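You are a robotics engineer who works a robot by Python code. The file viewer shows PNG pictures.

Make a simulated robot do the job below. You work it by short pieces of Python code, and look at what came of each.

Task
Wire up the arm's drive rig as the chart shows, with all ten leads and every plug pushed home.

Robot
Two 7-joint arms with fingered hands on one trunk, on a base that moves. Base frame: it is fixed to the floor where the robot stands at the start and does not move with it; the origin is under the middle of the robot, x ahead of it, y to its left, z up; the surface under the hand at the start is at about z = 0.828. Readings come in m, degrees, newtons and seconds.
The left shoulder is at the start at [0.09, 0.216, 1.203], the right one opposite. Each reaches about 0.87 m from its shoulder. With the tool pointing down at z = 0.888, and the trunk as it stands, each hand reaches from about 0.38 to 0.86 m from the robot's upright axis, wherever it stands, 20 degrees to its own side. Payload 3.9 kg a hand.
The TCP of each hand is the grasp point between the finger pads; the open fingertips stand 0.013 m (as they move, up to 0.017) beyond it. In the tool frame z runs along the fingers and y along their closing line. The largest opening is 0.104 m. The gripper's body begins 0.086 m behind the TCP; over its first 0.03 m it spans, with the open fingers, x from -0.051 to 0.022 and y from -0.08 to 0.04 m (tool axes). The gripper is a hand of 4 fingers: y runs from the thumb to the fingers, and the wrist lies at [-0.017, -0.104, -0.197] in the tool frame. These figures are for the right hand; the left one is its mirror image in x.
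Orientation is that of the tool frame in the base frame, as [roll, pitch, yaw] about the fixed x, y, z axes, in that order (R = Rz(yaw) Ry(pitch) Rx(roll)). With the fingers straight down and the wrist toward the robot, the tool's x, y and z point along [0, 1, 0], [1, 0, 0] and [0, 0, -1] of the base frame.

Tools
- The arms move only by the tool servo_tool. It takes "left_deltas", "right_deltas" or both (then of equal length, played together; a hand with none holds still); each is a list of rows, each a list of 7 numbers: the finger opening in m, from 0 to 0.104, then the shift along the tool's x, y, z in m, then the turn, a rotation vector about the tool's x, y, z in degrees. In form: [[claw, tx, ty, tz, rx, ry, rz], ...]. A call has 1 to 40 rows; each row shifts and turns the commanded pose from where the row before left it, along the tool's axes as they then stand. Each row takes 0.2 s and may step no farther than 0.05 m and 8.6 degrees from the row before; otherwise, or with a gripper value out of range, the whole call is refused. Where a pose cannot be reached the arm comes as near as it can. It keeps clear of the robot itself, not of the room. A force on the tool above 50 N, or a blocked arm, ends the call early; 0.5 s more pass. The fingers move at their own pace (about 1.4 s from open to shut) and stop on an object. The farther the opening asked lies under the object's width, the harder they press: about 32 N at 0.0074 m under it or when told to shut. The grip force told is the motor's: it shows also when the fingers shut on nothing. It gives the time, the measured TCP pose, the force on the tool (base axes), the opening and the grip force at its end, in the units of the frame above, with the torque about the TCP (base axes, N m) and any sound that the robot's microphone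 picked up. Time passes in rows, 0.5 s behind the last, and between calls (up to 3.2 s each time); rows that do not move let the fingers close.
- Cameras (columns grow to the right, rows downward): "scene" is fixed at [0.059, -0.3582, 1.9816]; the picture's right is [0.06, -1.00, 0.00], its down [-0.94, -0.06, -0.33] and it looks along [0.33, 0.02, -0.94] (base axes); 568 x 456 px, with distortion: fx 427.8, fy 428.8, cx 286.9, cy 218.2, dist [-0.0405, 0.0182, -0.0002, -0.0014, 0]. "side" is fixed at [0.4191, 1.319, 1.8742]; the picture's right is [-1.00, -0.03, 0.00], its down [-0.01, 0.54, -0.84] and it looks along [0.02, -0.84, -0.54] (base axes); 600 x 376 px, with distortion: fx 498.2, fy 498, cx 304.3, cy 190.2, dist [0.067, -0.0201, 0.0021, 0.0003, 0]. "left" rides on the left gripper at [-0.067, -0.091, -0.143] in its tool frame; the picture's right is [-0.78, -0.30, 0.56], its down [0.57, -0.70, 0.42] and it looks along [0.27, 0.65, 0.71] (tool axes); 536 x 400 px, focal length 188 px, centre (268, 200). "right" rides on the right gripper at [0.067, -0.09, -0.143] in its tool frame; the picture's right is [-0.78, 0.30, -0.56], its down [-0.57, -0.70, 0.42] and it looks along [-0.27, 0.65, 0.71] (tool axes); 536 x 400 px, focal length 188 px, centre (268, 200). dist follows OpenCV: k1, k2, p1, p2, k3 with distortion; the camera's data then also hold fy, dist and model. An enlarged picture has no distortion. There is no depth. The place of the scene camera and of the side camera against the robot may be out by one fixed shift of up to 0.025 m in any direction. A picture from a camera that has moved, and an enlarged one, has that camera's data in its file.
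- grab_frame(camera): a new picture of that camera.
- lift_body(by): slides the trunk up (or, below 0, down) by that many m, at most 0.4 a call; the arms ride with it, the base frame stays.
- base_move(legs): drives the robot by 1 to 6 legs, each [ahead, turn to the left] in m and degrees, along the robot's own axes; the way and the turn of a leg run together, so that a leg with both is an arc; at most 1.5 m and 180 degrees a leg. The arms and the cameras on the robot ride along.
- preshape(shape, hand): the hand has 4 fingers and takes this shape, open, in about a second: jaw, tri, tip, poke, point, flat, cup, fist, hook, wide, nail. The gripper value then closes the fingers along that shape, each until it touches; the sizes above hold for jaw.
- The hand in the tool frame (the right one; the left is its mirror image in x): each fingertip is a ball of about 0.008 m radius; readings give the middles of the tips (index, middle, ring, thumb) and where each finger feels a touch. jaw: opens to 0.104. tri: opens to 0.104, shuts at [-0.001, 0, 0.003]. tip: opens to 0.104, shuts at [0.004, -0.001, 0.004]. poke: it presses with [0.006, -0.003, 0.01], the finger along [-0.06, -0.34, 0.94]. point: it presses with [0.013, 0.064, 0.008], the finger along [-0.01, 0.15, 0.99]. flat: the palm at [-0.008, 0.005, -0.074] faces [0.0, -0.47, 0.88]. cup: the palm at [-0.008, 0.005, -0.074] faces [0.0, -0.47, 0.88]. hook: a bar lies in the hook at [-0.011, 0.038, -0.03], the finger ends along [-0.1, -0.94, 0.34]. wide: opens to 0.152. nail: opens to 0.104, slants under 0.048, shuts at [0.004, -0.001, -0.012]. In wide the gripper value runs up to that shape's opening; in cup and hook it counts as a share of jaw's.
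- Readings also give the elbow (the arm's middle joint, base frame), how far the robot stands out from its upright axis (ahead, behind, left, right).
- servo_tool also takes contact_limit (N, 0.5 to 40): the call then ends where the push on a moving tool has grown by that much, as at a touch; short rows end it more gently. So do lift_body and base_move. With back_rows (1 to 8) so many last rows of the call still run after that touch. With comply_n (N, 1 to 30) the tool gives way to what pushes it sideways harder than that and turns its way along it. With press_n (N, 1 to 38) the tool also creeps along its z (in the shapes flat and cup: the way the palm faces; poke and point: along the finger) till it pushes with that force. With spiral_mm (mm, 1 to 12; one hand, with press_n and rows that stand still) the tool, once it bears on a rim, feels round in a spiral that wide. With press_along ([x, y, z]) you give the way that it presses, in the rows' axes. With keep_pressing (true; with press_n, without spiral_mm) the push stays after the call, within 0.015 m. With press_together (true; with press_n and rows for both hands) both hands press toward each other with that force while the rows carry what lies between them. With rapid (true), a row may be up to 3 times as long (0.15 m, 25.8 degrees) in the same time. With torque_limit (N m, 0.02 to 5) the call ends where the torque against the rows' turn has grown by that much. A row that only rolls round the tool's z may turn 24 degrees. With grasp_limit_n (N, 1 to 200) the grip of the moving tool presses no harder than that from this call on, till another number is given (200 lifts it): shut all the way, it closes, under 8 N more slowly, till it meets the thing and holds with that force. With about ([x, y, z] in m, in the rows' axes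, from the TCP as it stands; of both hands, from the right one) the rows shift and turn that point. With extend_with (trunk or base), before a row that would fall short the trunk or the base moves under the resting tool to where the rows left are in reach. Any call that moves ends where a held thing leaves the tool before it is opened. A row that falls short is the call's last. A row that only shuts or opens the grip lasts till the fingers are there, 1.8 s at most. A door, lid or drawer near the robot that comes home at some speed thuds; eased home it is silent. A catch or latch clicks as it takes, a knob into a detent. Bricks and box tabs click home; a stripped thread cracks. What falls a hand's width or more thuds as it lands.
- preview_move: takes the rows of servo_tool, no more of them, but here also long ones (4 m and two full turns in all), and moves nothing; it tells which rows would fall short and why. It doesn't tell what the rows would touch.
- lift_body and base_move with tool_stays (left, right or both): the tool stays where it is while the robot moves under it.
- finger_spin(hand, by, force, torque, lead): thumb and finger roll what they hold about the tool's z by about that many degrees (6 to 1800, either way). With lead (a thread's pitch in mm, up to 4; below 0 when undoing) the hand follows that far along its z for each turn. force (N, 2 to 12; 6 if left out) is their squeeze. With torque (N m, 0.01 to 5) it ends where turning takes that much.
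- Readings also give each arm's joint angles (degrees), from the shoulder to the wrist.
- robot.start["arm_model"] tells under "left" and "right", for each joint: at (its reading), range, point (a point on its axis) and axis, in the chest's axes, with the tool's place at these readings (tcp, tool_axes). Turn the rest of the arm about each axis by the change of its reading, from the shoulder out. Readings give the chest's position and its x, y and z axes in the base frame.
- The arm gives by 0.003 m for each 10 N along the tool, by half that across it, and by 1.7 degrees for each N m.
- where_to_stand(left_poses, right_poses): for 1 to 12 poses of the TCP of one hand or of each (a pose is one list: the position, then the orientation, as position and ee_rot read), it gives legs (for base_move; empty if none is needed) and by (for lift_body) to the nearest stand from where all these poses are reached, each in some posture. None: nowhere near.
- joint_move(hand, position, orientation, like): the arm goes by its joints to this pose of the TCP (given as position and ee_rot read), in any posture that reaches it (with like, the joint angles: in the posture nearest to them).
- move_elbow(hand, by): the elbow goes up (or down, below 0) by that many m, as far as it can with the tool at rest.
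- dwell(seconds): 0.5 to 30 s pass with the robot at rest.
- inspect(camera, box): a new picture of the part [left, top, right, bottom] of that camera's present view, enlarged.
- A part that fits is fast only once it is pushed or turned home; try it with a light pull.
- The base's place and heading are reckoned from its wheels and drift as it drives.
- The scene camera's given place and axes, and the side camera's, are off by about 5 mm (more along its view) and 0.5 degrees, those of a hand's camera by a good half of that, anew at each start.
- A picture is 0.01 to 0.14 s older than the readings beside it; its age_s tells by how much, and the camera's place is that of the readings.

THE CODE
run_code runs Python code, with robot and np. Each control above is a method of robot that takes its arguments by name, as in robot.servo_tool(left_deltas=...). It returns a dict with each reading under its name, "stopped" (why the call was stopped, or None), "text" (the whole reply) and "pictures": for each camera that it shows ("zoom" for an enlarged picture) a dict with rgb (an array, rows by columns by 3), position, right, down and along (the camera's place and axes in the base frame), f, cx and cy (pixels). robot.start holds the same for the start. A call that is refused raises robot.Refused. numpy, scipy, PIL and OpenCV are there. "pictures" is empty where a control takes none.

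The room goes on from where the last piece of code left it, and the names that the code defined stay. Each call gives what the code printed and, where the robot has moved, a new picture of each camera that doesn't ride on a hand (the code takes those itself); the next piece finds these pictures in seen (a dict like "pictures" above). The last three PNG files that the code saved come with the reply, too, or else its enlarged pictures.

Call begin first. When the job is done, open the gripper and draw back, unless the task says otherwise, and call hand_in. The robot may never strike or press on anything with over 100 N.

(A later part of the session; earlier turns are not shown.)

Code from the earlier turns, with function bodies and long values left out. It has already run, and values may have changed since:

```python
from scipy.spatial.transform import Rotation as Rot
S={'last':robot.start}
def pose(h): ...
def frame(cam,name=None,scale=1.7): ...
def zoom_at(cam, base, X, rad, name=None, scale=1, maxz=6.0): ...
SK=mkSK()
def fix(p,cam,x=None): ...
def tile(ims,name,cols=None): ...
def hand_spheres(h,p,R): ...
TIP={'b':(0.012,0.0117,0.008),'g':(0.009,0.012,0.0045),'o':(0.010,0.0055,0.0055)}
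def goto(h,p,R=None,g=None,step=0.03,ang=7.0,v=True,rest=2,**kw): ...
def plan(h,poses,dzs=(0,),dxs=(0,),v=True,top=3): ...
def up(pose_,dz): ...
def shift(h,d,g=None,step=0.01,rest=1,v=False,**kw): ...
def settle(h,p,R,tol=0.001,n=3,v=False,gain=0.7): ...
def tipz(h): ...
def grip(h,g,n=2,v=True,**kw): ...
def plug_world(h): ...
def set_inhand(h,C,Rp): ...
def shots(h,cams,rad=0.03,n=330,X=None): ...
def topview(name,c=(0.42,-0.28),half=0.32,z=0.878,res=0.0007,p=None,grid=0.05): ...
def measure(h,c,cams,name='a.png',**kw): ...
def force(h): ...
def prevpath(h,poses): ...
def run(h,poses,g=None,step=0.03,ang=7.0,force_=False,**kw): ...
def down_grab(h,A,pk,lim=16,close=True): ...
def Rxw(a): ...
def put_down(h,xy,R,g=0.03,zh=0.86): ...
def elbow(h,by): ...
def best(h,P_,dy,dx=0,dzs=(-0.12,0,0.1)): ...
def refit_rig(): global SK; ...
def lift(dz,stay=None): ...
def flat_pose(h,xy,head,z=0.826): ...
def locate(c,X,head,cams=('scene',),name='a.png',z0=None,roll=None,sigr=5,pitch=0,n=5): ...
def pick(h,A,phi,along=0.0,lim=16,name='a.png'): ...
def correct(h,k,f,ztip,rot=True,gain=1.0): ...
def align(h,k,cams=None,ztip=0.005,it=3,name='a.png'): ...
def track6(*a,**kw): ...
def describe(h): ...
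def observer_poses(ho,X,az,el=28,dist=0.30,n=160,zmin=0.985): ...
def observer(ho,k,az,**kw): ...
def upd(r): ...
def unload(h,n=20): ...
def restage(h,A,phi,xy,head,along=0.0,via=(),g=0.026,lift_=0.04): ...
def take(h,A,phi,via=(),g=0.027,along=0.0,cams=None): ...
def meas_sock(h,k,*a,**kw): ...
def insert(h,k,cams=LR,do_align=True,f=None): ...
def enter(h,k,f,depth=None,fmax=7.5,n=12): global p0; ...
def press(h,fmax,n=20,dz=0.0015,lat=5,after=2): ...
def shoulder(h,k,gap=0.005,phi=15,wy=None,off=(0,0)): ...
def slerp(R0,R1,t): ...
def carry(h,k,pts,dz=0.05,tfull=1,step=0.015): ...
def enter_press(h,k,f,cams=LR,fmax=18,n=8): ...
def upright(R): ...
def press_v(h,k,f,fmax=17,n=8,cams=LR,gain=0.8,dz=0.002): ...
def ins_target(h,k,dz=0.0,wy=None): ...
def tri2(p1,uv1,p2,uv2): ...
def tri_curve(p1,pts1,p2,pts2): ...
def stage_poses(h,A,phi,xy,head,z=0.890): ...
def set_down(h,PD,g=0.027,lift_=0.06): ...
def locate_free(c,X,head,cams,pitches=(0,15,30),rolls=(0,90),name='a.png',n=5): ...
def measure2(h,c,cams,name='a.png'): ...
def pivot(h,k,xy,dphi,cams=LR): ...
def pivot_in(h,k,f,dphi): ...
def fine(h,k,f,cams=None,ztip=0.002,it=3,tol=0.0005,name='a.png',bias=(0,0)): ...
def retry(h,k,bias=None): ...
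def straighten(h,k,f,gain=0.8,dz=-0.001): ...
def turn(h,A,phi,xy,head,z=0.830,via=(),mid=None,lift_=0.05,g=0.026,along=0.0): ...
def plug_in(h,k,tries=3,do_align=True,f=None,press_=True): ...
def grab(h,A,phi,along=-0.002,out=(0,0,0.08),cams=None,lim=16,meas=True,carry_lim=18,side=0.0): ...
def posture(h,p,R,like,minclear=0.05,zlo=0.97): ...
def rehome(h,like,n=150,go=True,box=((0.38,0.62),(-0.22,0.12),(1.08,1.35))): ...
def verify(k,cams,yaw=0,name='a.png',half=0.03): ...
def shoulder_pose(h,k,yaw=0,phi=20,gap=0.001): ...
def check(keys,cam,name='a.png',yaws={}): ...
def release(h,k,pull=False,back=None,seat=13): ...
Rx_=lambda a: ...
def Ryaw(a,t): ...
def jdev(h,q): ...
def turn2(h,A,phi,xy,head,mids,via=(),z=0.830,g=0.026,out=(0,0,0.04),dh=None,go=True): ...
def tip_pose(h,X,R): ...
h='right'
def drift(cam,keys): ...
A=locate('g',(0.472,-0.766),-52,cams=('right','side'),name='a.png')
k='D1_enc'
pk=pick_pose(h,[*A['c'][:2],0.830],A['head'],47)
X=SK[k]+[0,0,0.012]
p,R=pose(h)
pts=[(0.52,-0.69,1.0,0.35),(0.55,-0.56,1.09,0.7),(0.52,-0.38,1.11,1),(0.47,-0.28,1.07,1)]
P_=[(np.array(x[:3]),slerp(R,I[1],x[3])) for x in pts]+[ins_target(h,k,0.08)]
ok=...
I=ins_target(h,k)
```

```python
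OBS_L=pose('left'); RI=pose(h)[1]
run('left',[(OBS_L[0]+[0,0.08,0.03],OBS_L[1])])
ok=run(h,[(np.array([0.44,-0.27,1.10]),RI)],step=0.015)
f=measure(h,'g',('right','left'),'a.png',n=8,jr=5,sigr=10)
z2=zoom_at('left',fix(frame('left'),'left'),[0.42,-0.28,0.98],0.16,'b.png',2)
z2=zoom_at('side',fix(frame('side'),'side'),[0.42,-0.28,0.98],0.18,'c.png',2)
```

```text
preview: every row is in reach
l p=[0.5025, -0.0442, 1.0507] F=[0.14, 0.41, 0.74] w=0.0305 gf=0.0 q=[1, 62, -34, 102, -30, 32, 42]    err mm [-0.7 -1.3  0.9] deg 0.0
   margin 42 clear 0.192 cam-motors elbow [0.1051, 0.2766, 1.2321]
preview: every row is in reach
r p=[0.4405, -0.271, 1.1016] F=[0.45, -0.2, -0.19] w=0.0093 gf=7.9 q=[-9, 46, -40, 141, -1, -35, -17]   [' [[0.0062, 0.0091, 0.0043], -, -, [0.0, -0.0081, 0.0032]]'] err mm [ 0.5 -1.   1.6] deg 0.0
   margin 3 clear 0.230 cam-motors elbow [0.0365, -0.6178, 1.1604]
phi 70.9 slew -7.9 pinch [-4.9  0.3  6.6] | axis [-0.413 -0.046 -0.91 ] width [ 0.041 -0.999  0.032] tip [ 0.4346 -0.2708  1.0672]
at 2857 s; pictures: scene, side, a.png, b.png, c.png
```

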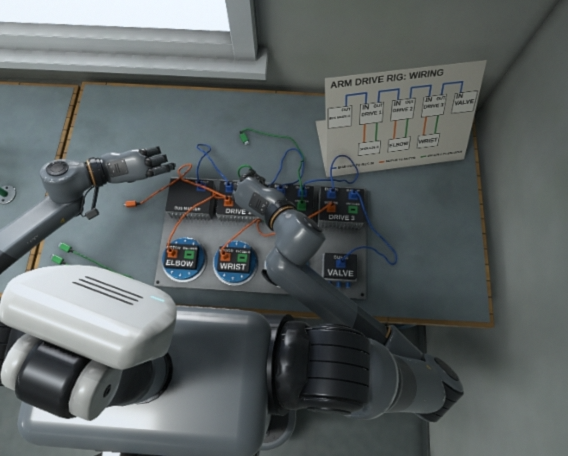

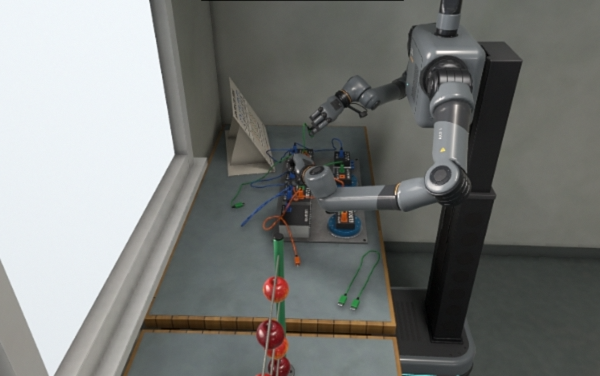

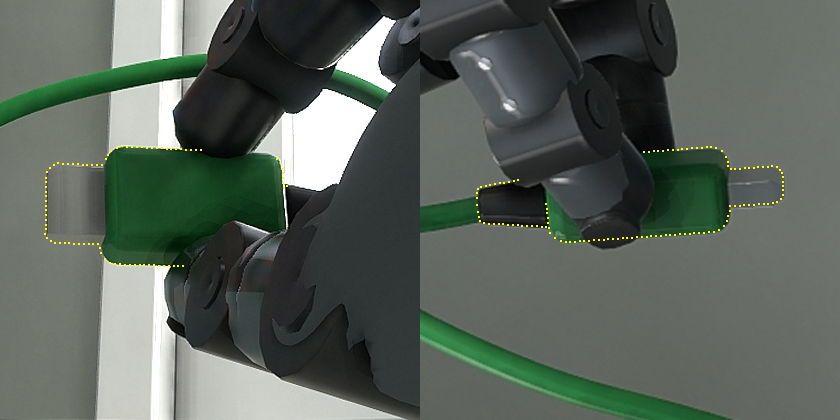

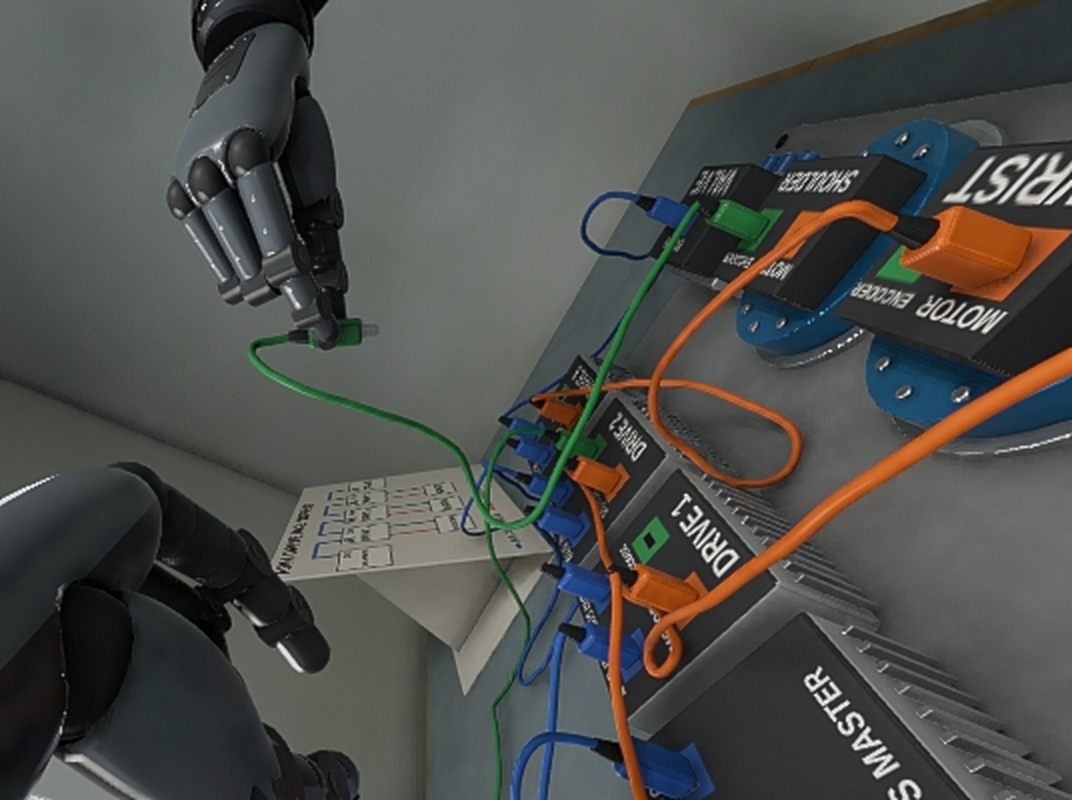

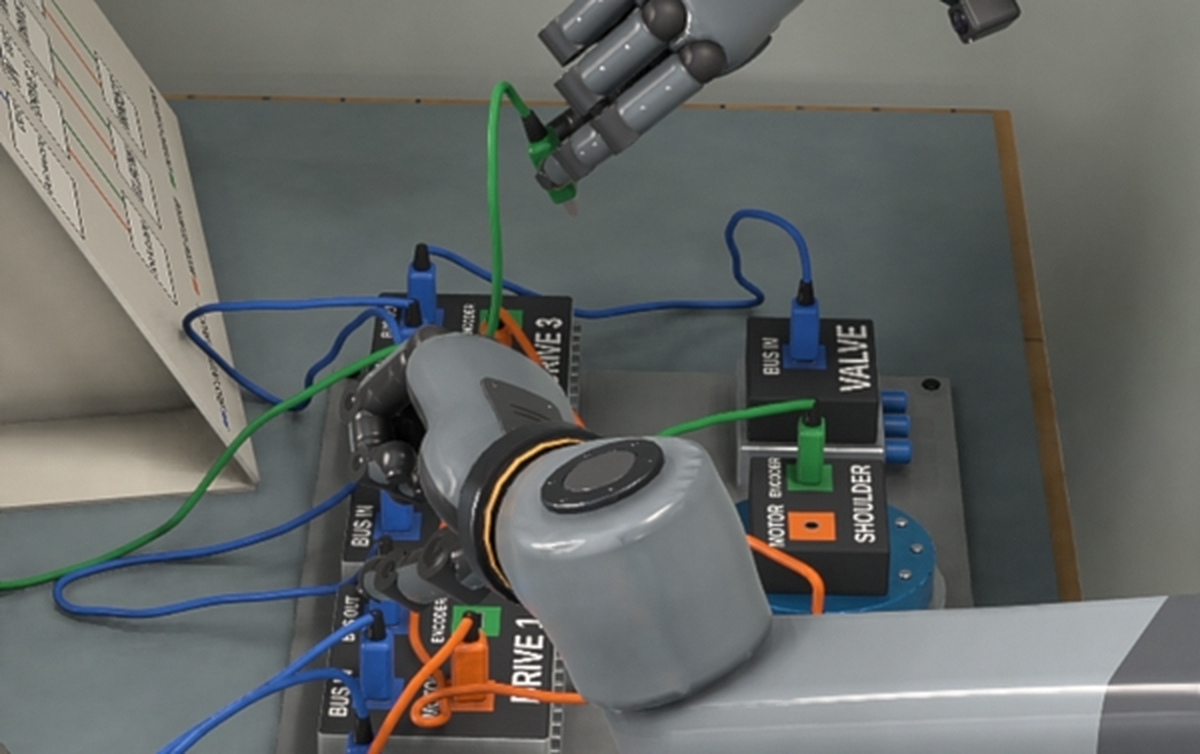

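```python
ok=run(h,[(np.array([0.55,-0.30,1.11]),RI)],step=0.012)
lift(0.04,'both')
ok=ok and run(h,[(np.array([0.55,-0.30,1.04]),RI)],step=0.01)
z2=zoom_at('left',fix(frame('left'),'left'),[0.5,-0.28,0.95],0.14,'b.png',2)
z2=zoom_at('side',fix(frame('side'),'side'),[0.5,-0.28,0.95],0.18,'c.png',2)
z2=zoom_at('right',fix(frame('right'),'right'),[0.55,-0.28,0.92],0.12,'a.png',2)
```

```text
preview: every row is in reach
r p=[0.551, -0.3, 1.107] F=[-0.08, 0.12, -0.12] w=0.0093 gf=8.5 q=[9, 50, -37, 126, 18, -31, -18]   [' [[0.0061, 0.0092, 0.0042], -, -, [-0.0001, -0.0081, 0.0037]]'] err mm [ 1.  0. -3.] deg 0.0
   margin 17 clear 0.190 palm-chart elbow [0.1313, -0.6309, 1.1844]
chest z 1.4145 L [0.5026, -0.0453, 1.0499] R [0.5504, -0.3004, 1.1069] None
preview: every row is in reach
r p=[0.5484, -0.2999, 1.0417] F=[0.26, 0.0, -0.36] w=0.0093 gf=7.9 q=[4, 42, -41, 112, 10, -19, -22]   [' [[0.0064, 0.009, 0.0039], -, -, [0.0007, -0.0081, 0.0026]]'] err mm [-1.6  0.1  1.7] deg 0.2
   margin 32 clear 0.163 palm-chart elbow [0.1041, -0.6001, 1.1903]
at 2863 s; pictures: scene, side, b.png, c.png, a.png
```

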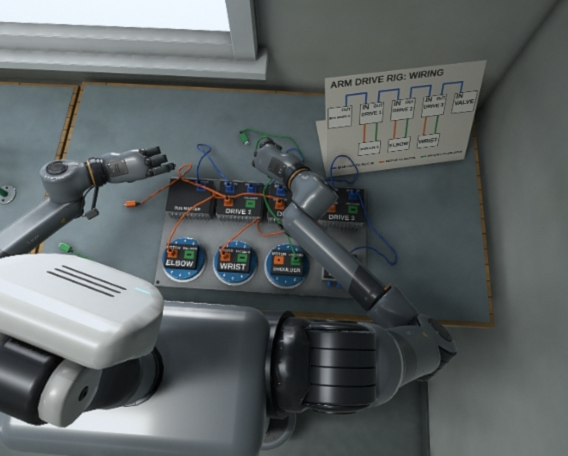

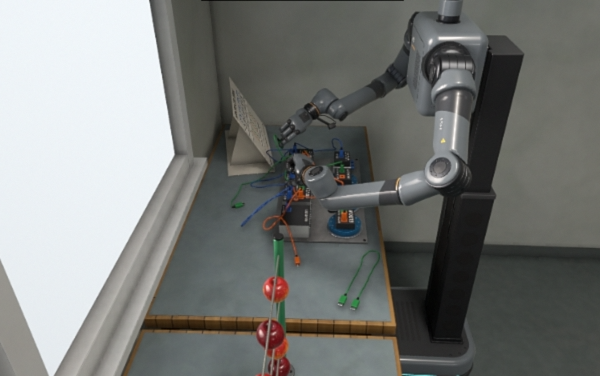

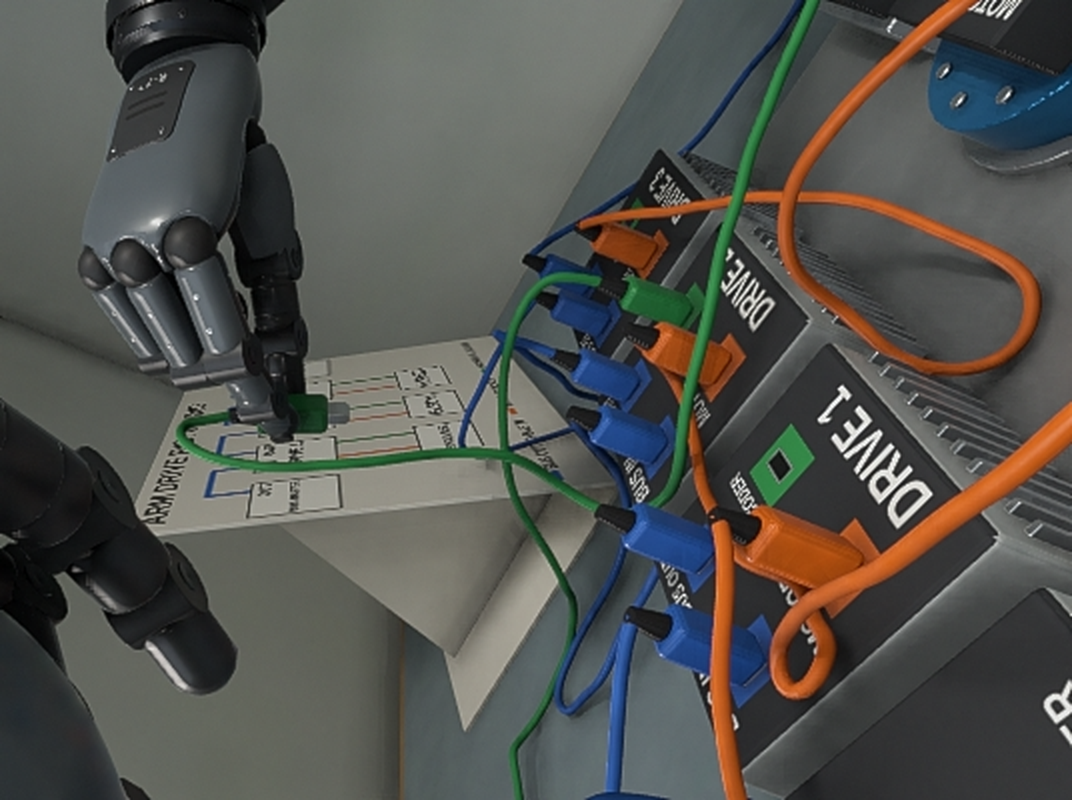

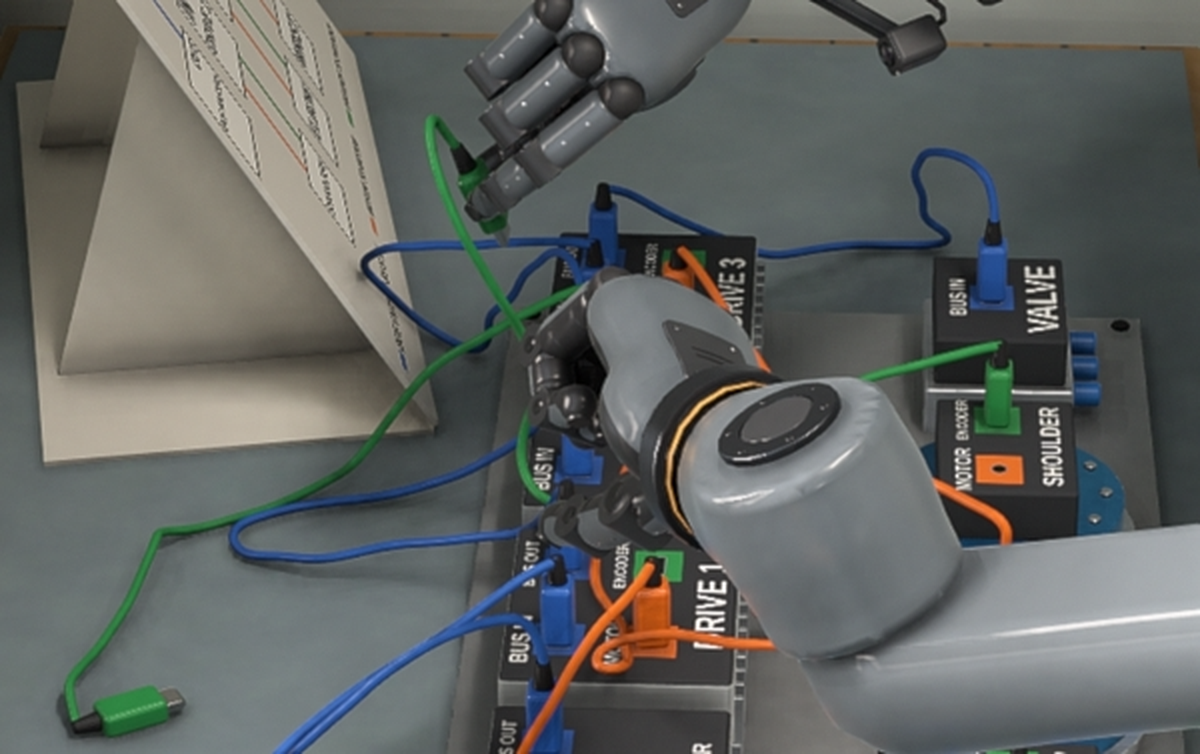

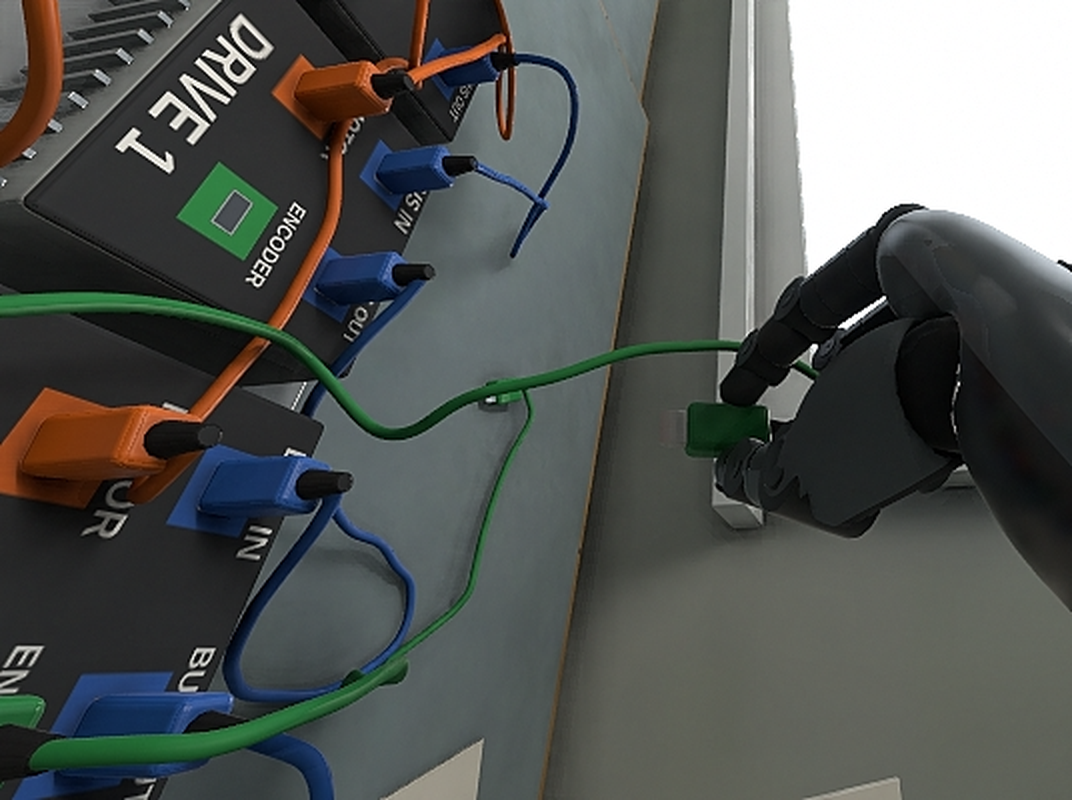

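```python
ok=run(h,[(np.array([0.52,-0.28,1.09]),RI)],step=0.01)
f=measure(h,'g',('right','left'),None,n=6,jr=4,sigr=8)
T=tipz(h); PV=T.mean(0); print('pivot',PV)
zL=np.array([0.62,-0.75,0.22]); zL/=np.linalg.norm(zL); yL=np.cross([0,0,1.],zL); yL/=np.linalg.norm(yL); RL=np.array([np.cross(yL,zL),yL,zL]).T
def lpose(X): return (np.array(X)-RL@np.array([-0.007,0.009,0.004]),RL)
C,Rp=plug_world(h); NT=C+Rp[:,0]*(0.015+TIP['g'][0]); print('nose',NT)
B0=np.array([NT[0]-0.035,NT[1],PV[2]-0.026])
print([(np.round(x,3).tolist(),n) for x,r,n in hand_spheres('left',*lpose(B0))])
pl,Rl=pose('left')
Pl=[(np.array([0.47,-0.13,1.07]),slerp(Rl,RL,0.7)),lpose(B0+[-0.01,0.05,0]),lpose(B0)]
if prevpath('left',Pl+[lpose(B0+[0.04,0,0])]): ok=run('left',Pl,g=0.003,step=0.02); settle('left',*lpose(B0),v=True)
print(tipz('left'))
tile(shots(h,['right','left','side'],rad=0.05,n=430,X=NT),'a.png')
```

```text
preview: every row is in reach
r p=[0.5215, -0.2781, 1.0888] F=[-0.38, 0.29, -0.06] w=0.0093 gf=7.9 q=[2, 42, -41, 123, 7, -28, -20]   [' [[0.0063, 0.0084, 0.0042], -, -, [-0.0008, -0.0085, 0.0035]]'] err mm [ 1.5  1.9 -1.2] deg 0.5
   margin 21 clear 0.209 palm-chart elbow [0.0928, -0.6029, 1.1865]
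phi 71.0 slew -7.3 pinch [-3.2  0.4  5.7] | axis [-0.422 -0.038 -0.906] width [ 0.057 -0.998  0.015] tip [ 0.5151 -0.2775  1.0564]
pivot [ 0.5221 -0.2778  1.0845]
nose [ 0.5151 -0.2775  1.0564]
[([0.334, -0.217, 1.002], 'wrist'), ([0.304, -0.22, 1.085], 'cam'), ([0.39, -0.214, 1.015], 'palm'), ([0.433, -0.203, 1.019], 'palm')]
preview: every row is in reach
preview: every row is in reach
l p=[0.4729, -0.2801, 1.0507] F=[0.19, -0.07, -0.07] w=0.005 gf=0.0 q=[-17, -5, -42, 87, 37, 34, 46]    err mm [ 1.3  1.3 -0.1] deg 0.1
   margin 17 clear 0.065 fore-motors elbow [0.0063, -0.023, 1.1342]
settled err mm [-0.7  0.1 -0.4]
[[ 0.4791 -0.2774  1.0595]
 [ 0.4655 -0.2906  1.0515]]
at 2874 s; pictures: scene, side, a.png
```

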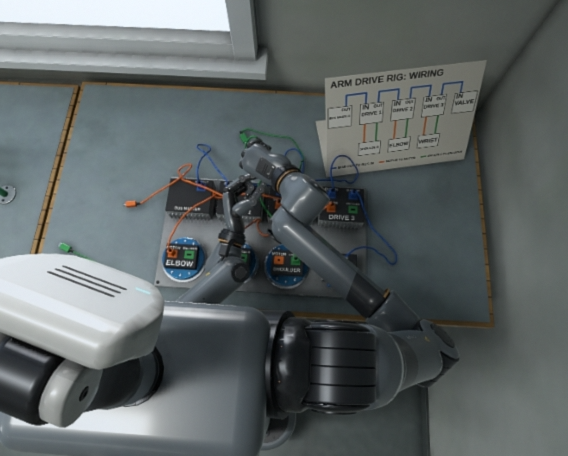

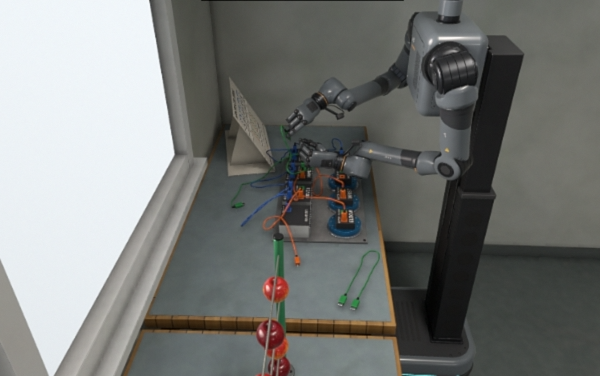

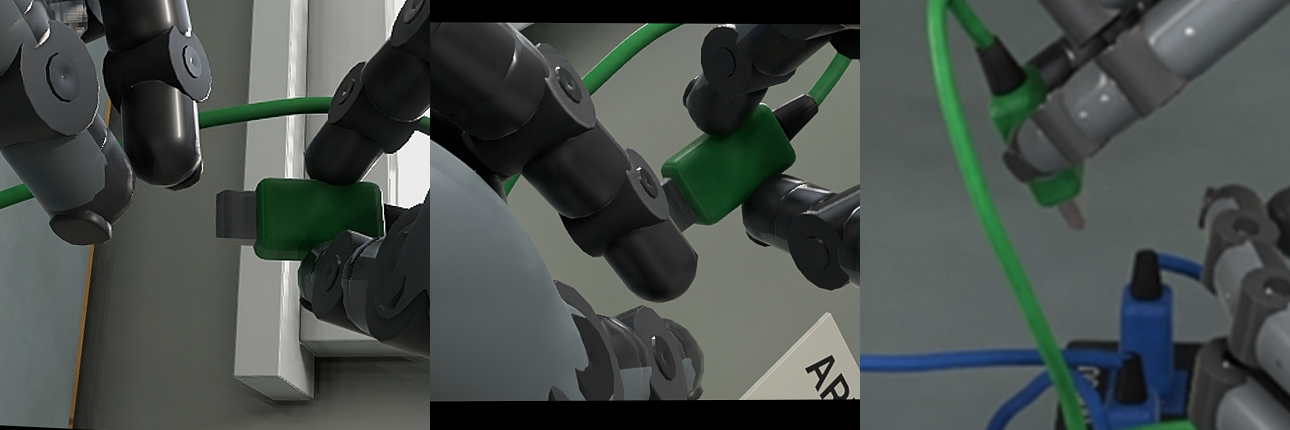

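```python
r=shift('left',[0.023,0,0],step=0.004,contact_limit=3); print(tipz('left')[0],r['stopped'])
ims=shots(h,['right','left','side'],rad=0.04,n=430,X=NT)
r=shift('left',[0.010,0,-0.001],step=0.002,contact_limit=4); print(tipz('left')[0],r['stopped'],force('left'))
ims+=shots(h,['right','left','side'],rad=0.04,n=430,X=NT)
tile(ims,'a.png',cols=3)
```

```text
[ 0.5031 -0.2776  1.0594] None
[ 0.5103 -0.2799  1.0579] None [-1.1  1.   0.2]
at 2877 s; pictures: scene, side, a.png
```

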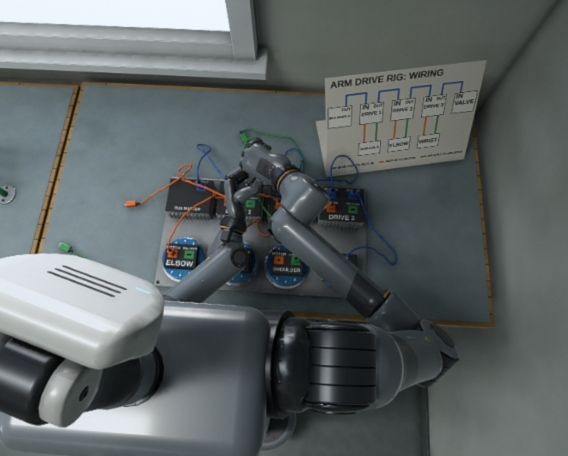

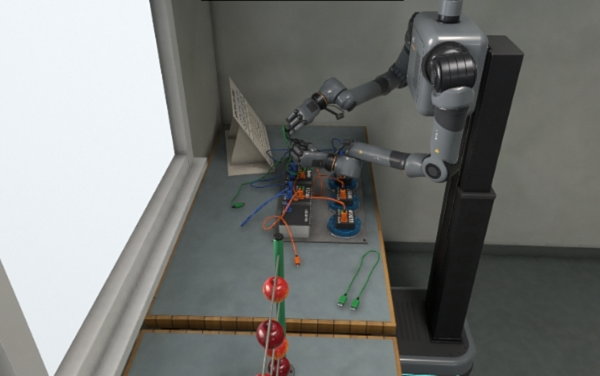

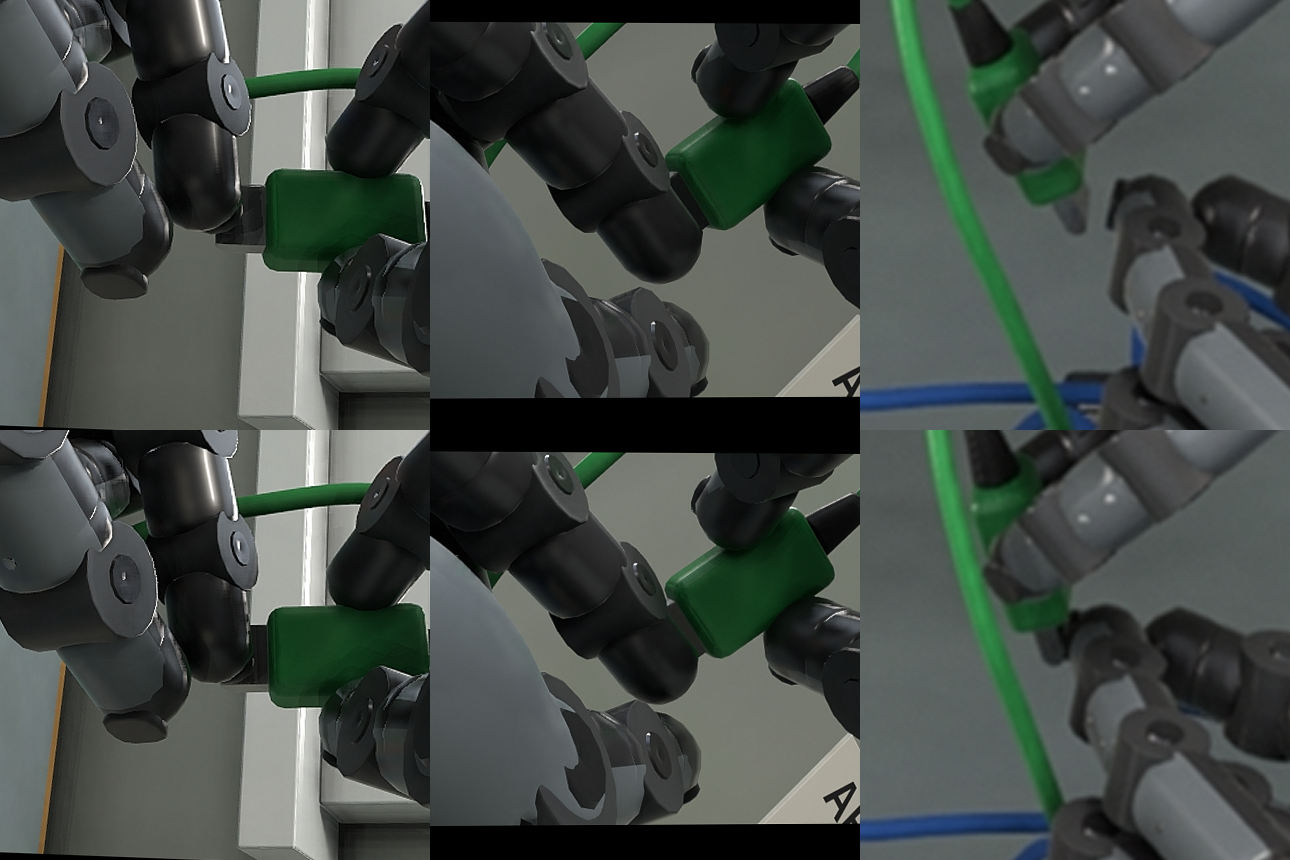

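```python
r=shift('left',[0.0075,0,0],step=0.002,contact_limit=4); print(tipz('left')[0],r['stopped'],force('left'))
ims=shots(h,['right','left','side'],rad=0.04,n=430,X=NT)
r=shift('left',[-0.025,0.02,-0.003],step=0.008)
C,Rp=plug_world(h); Rn=Rot.from_rotvec([0,-30,0],degrees=True).as_matrix(); set_inhand(h,PV+Rn@(C-PV),Rn@Rp); print(Rn@Rp[:,0])
f=measure(h,'g',('right','left','side'),'b.png',n=12,jr=7,sigr=12); print(S['last']['right_fingertips'])
tile(ims,'a.png',cols=3)
```

```text
[ 0.5173 -0.2812  1.0587] None [-1.4 -0.4  0.1]
[ 0.087  -0.0381 -0.9955]
phi 54.2 slew -8.3 pinch [-3.5 -1.4  5.2] | axis [-0.145 -0.071 -0.987] width [ 0.25  -0.968  0.033] tip [ 0.5226 -0.2785  1.0557]
[[0.008, 0.013, 0.0035], [-0.011, -0.0029, -0.0576], [-0.0298, -0.0037, -0.0647], [-0.0028, -0.0145, 0.0032]]
at 2880 s; pictures: scene, side, b.png, a.png
```

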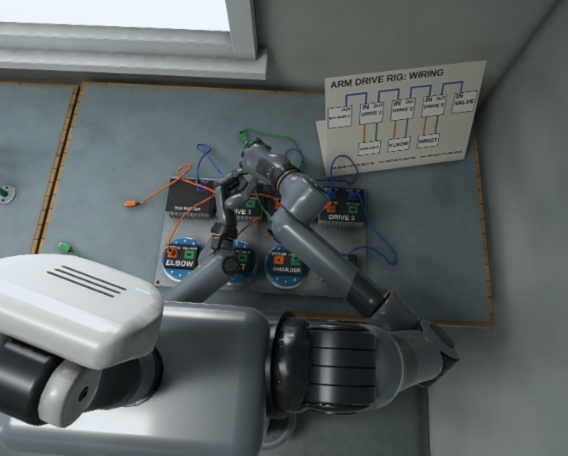

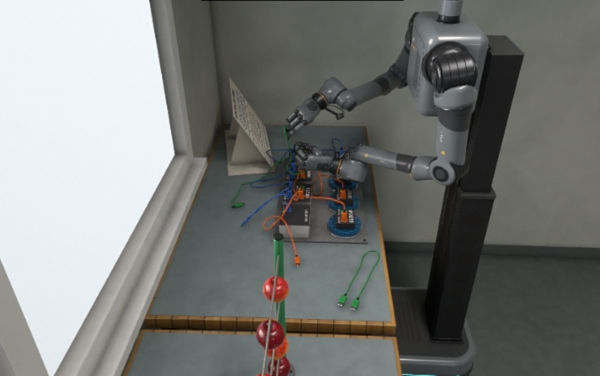

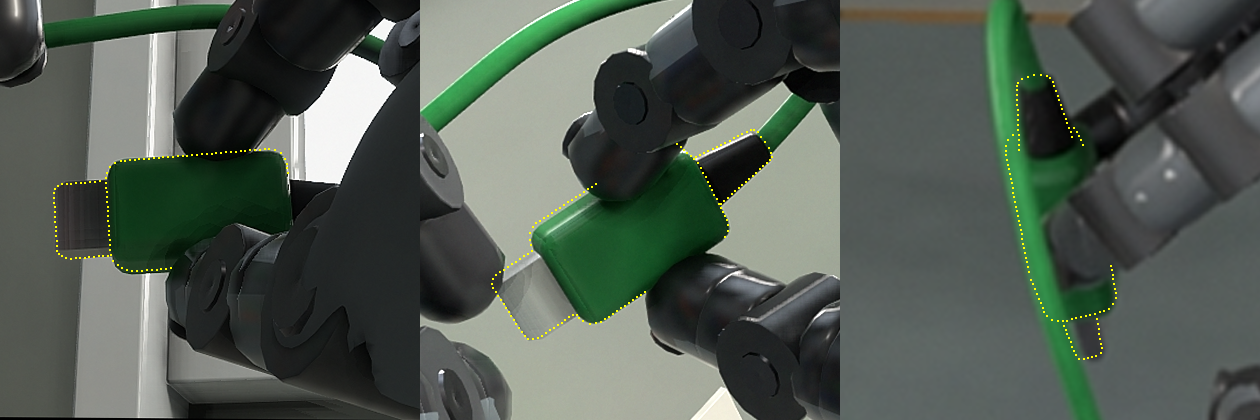

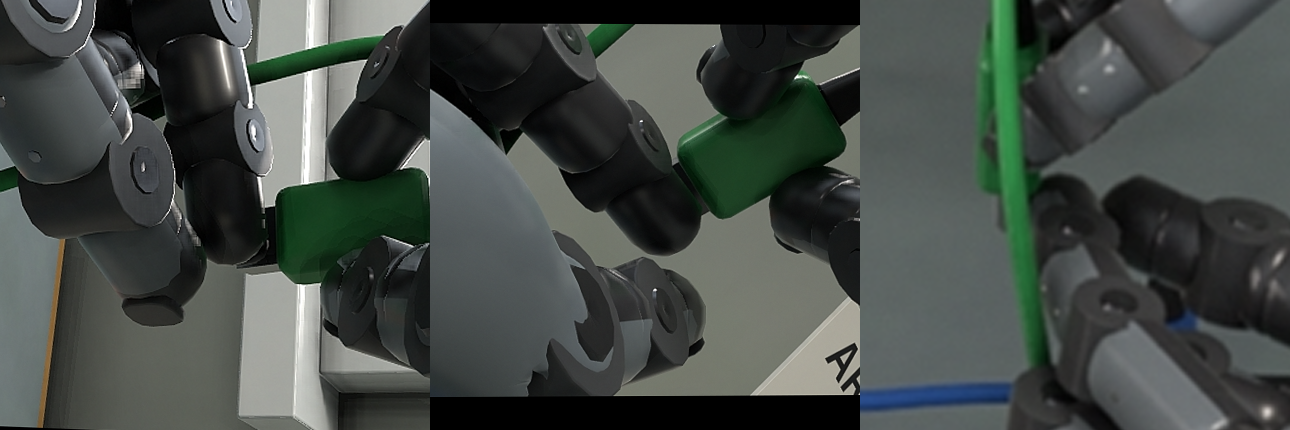

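```python
import inspect as _ins
h='right';k='D1_enc'
print(pose('right')[0],pose('left')[0],force('right'),force('left'))
tile(shots(h,['right','left','side','scene'],rad=0.09,n=480),'a.png',cols=2)
topview('b.png',c=(0.45,-0.15),half=0.5,z=0.878,res=0.001)
describe(h)
```

```text
[ 0.5214 -0.2775  1.089 ] [ 0.4864 -0.2623  1.0472] [ 0.1  0.  -1. ] [ 0.7 -0.6  0. ]
phi 54.2 slew -8.3 pinch [-3.5 -1.4  5.2] |
at 2880 s; pictures: a.png, b.png
```

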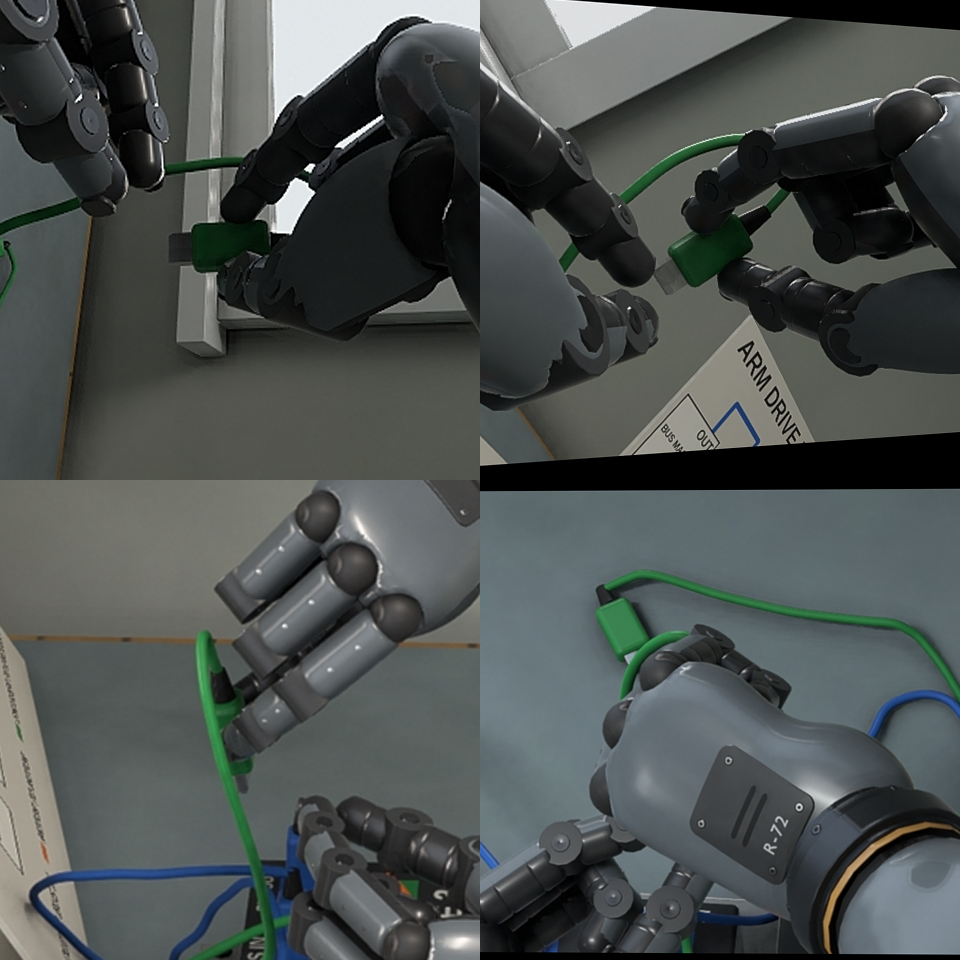

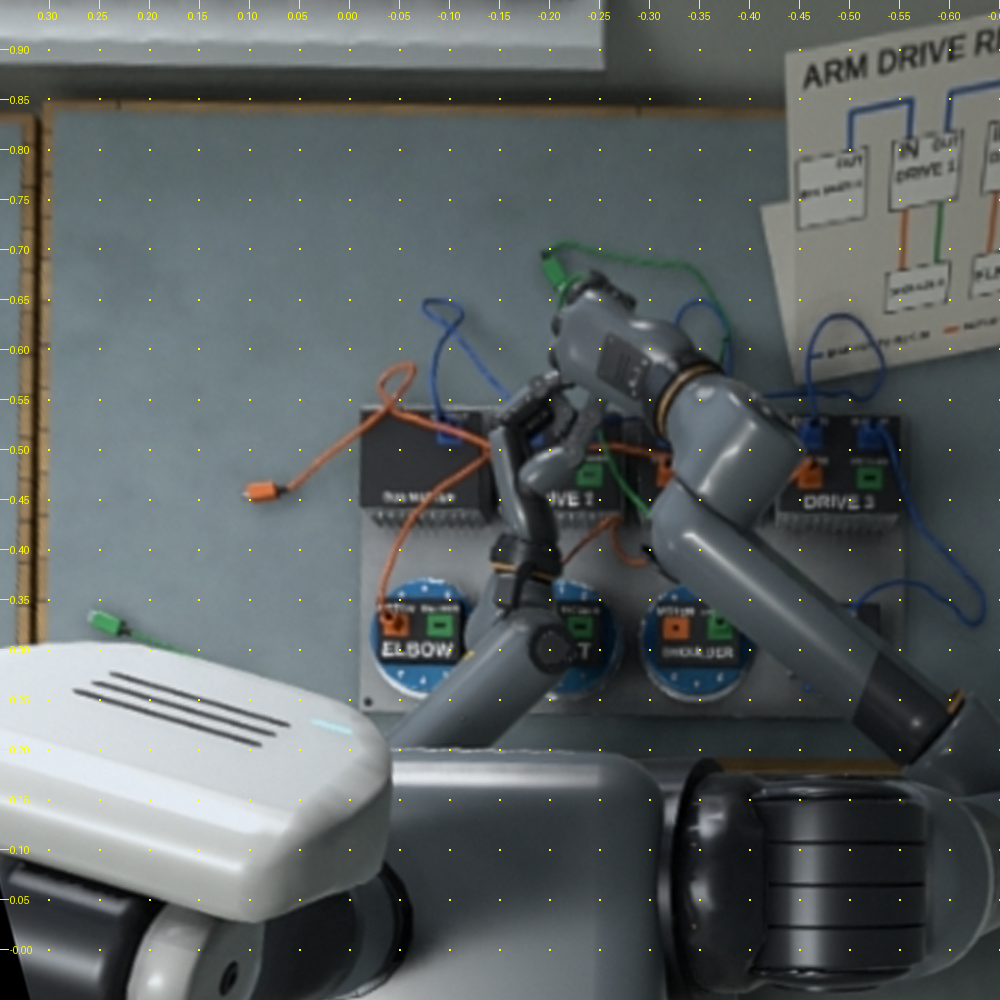

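```python
f=measure(h,'g',('right','left','side'),'a.png',n=12,jr=5)
for s in hand_spheres(h,*ins_target(h,k)): print(np.round(s[0],3),s[1],s[2])
print(ins_target(h,k)[0]); print(np.round(ins_target(h,k)[1],2)); print(np.round(pose(h)[1],2))
print(S['last']['left_fingertips'],S['last']['right_fingertips'])
```

```text
phi 54.4 slew -7.7 pinch [-3.5 -1.6  4.8] | axis [-0.149 -0.06  -0.987] width [ 0.258 -0.966  0.019] tip [ 0.5223 -0.2785  1.0557]
[ 0.331 -0.278  0.974] 0.04 wrist
[ 0.287 -0.254  0.902] 0.022 cam
[ 0.376 -0.244  0.967] 0.035 palm
[ 0.41  -0.214  0.969] 0.03 palm
[ 0.4682 -0.2402  0.9018]
[[-0.41  0.43  0.8 ]
 [ 0.53  0.83 -0.17]
 [-0.74  0.36 -0.57]]
[[-0.65  0.24  0.72]
 [ 0.36  0.93  0.01]
 [-0.67  0.27 -0.69]]
[[-0.008, 0.0089, 0.0038], [0.0103, -0.0047, -0.0457], [0.0307, -0.0074, -0.0539], [-0.0002, -0.0101, 0.0038]] [[0.008, 0.013, 0.0035], [-0.011, -0.0029, -0.0576], [-0.0298, -0.0037, -0.0647], [-0.0028, -0.0145, 0.0032]]
at 2880 s; pictures: a.png
```

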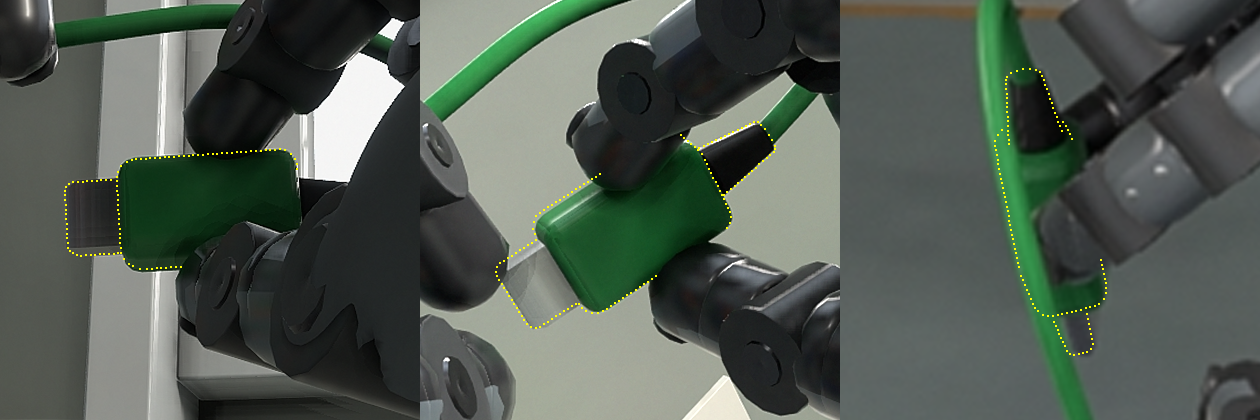

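```python
print(goto('left',*lpose([0.505,-0.279,1.059]),step=0.005,contact_limit=3,v=False)['stopped'])
for x in (0.513,0.517,0.520,0.523):
    r=goto('left',*lpose([x,-0.280,1.059]),step=0.003,contact_limit=3,v=False); print(x,r['stopped'],force('left'),force('right'))
f=measure(h,'g',('right','left','side'),'b.png',n=12,jr=8,sigr=15)
r=goto('left',*lpose([0.497,-0.265,1.056]),step=0.005,v=False)
f=measure(h,'g',('right','left','side'),'a.png',n=12,jr=8,sigr=15)
for s in hand_spheres(h,*ins_target(h,k)): print(np.round(s[0],3),s[1],s[2])
```

```text
None
0.513 None [ 0.01 -0.02  0.14] [ 0.16  0.52 -0.1 ]
0.517 None [-1.1   0.26  0.03] [ 0.53 -0.24  0.3 ]
0.52 None [-1.54 -0.39  0.12] [ 1.67 -0.08 -0.19]
0.523 None [-1.64 -0.36 -0.61] [1.65 0.46 0.44]
phi 34.4 slew -7.7 pinch [-2.6 -1.3  3.5] | axis [ 0.196 -0.085 -0.977] width [ 0.28  -0.95   0.139] tip [ 0.5305 -0.2798  1.0582]
phi 45.4 slew -8.3 pinch [-2.7 -0.4  4.7] | axis [ 0.008 -0.083 -0.997] width [ 0.05  -0.995  0.083] tip [ 0.5262 -0.2799  1.0569]
[ 0.356 -0.311  0.99 ] 0.04 wrist
[ 0.297 -0.295  0.926] 0.022 cam
[ 0.391 -0.268  0.978] 0.035 palm
[ 0.418 -0.231  0.978] 0.03 palm
at 2888 s; pictures: scene, side, b.png, a.png
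```

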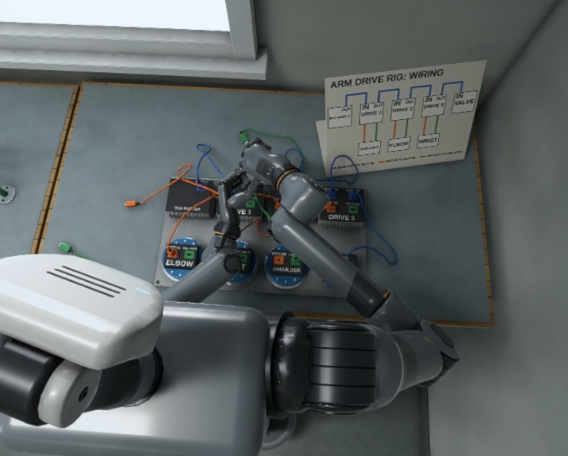

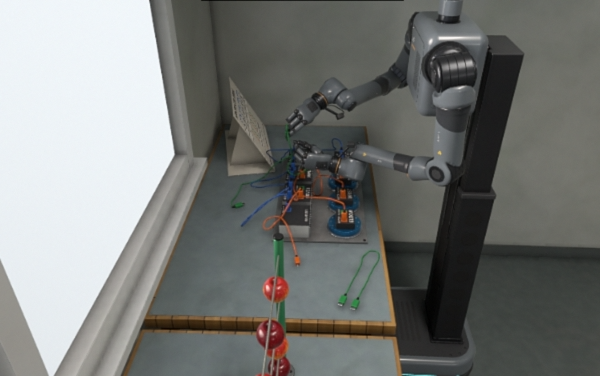

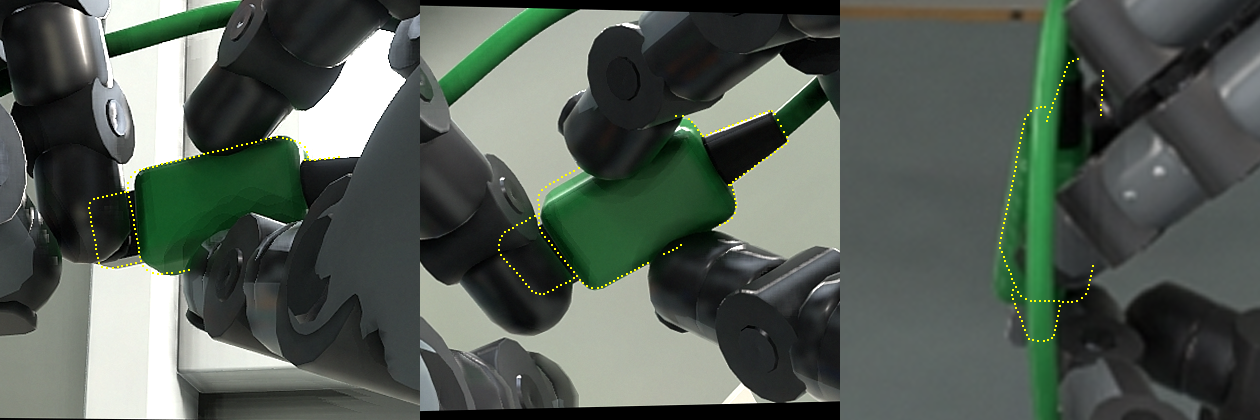

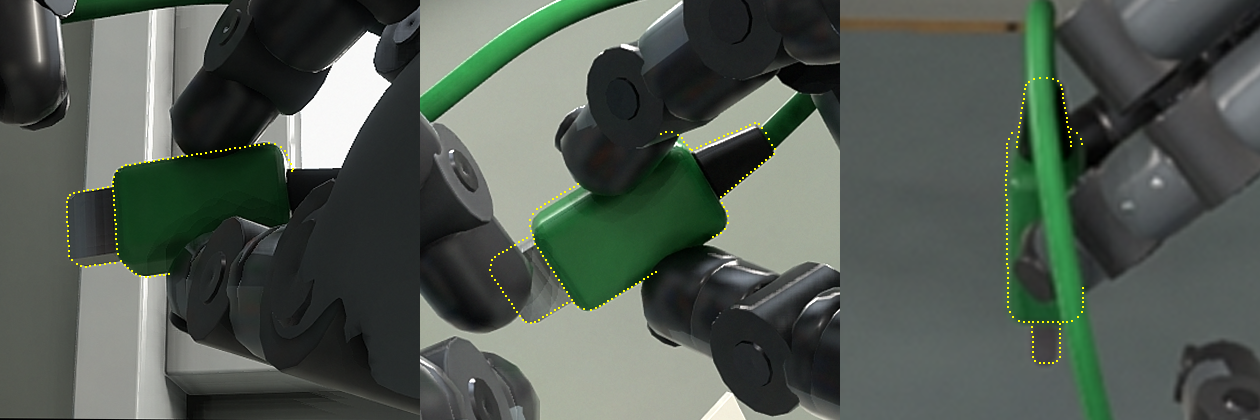

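```python
print(OBS_L[0], np.round(OBS_L[1],2), np.round(pose('left')[1],2))
p,R=pose('left')
ok=run('left',[(p+[-0.015,0.02,0.005],R),(p+[-0.015,0.07,0.01],R),(OBS_L[0]+[0,0,0.03],OBS_L[1]),OBS_L],step=0.015,contact_limit=3)
grip('left',0.03,v=False)
tile(shots(h,['right','left','side','scene'],rad=0.16,n=480,X=np.array([0.48,-0.26,1.0])),'a.png',cols=2)
```

```text
[ 0.5032 -0.1229  1.0198] [[ 0.82 -0.03  0.57]
 [ 0.26 -0.86 -0.43]
 [ 0.5   0.5  -0.7 ]] [[ 0.14  0.77  0.62]
 [-0.17  0.64 -0.75]
 [-0.97  0.    0.22]]
preview: every row is in reach
l p=[0.5041, -0.1223, 1.019] F=[-0.04, -0.47, -0.16] w=0.004 gf=0.0 q=[15, 57, -59, 100, -4, 19, 13]    err mm [ 0.9  0.6 -0.8] deg 0.2
   margin 44 clear 0.141 cam-motors elbow [0.1565, 0.2501, 1.2481]
at 2899 s; pictures: scene, side, a.png
```

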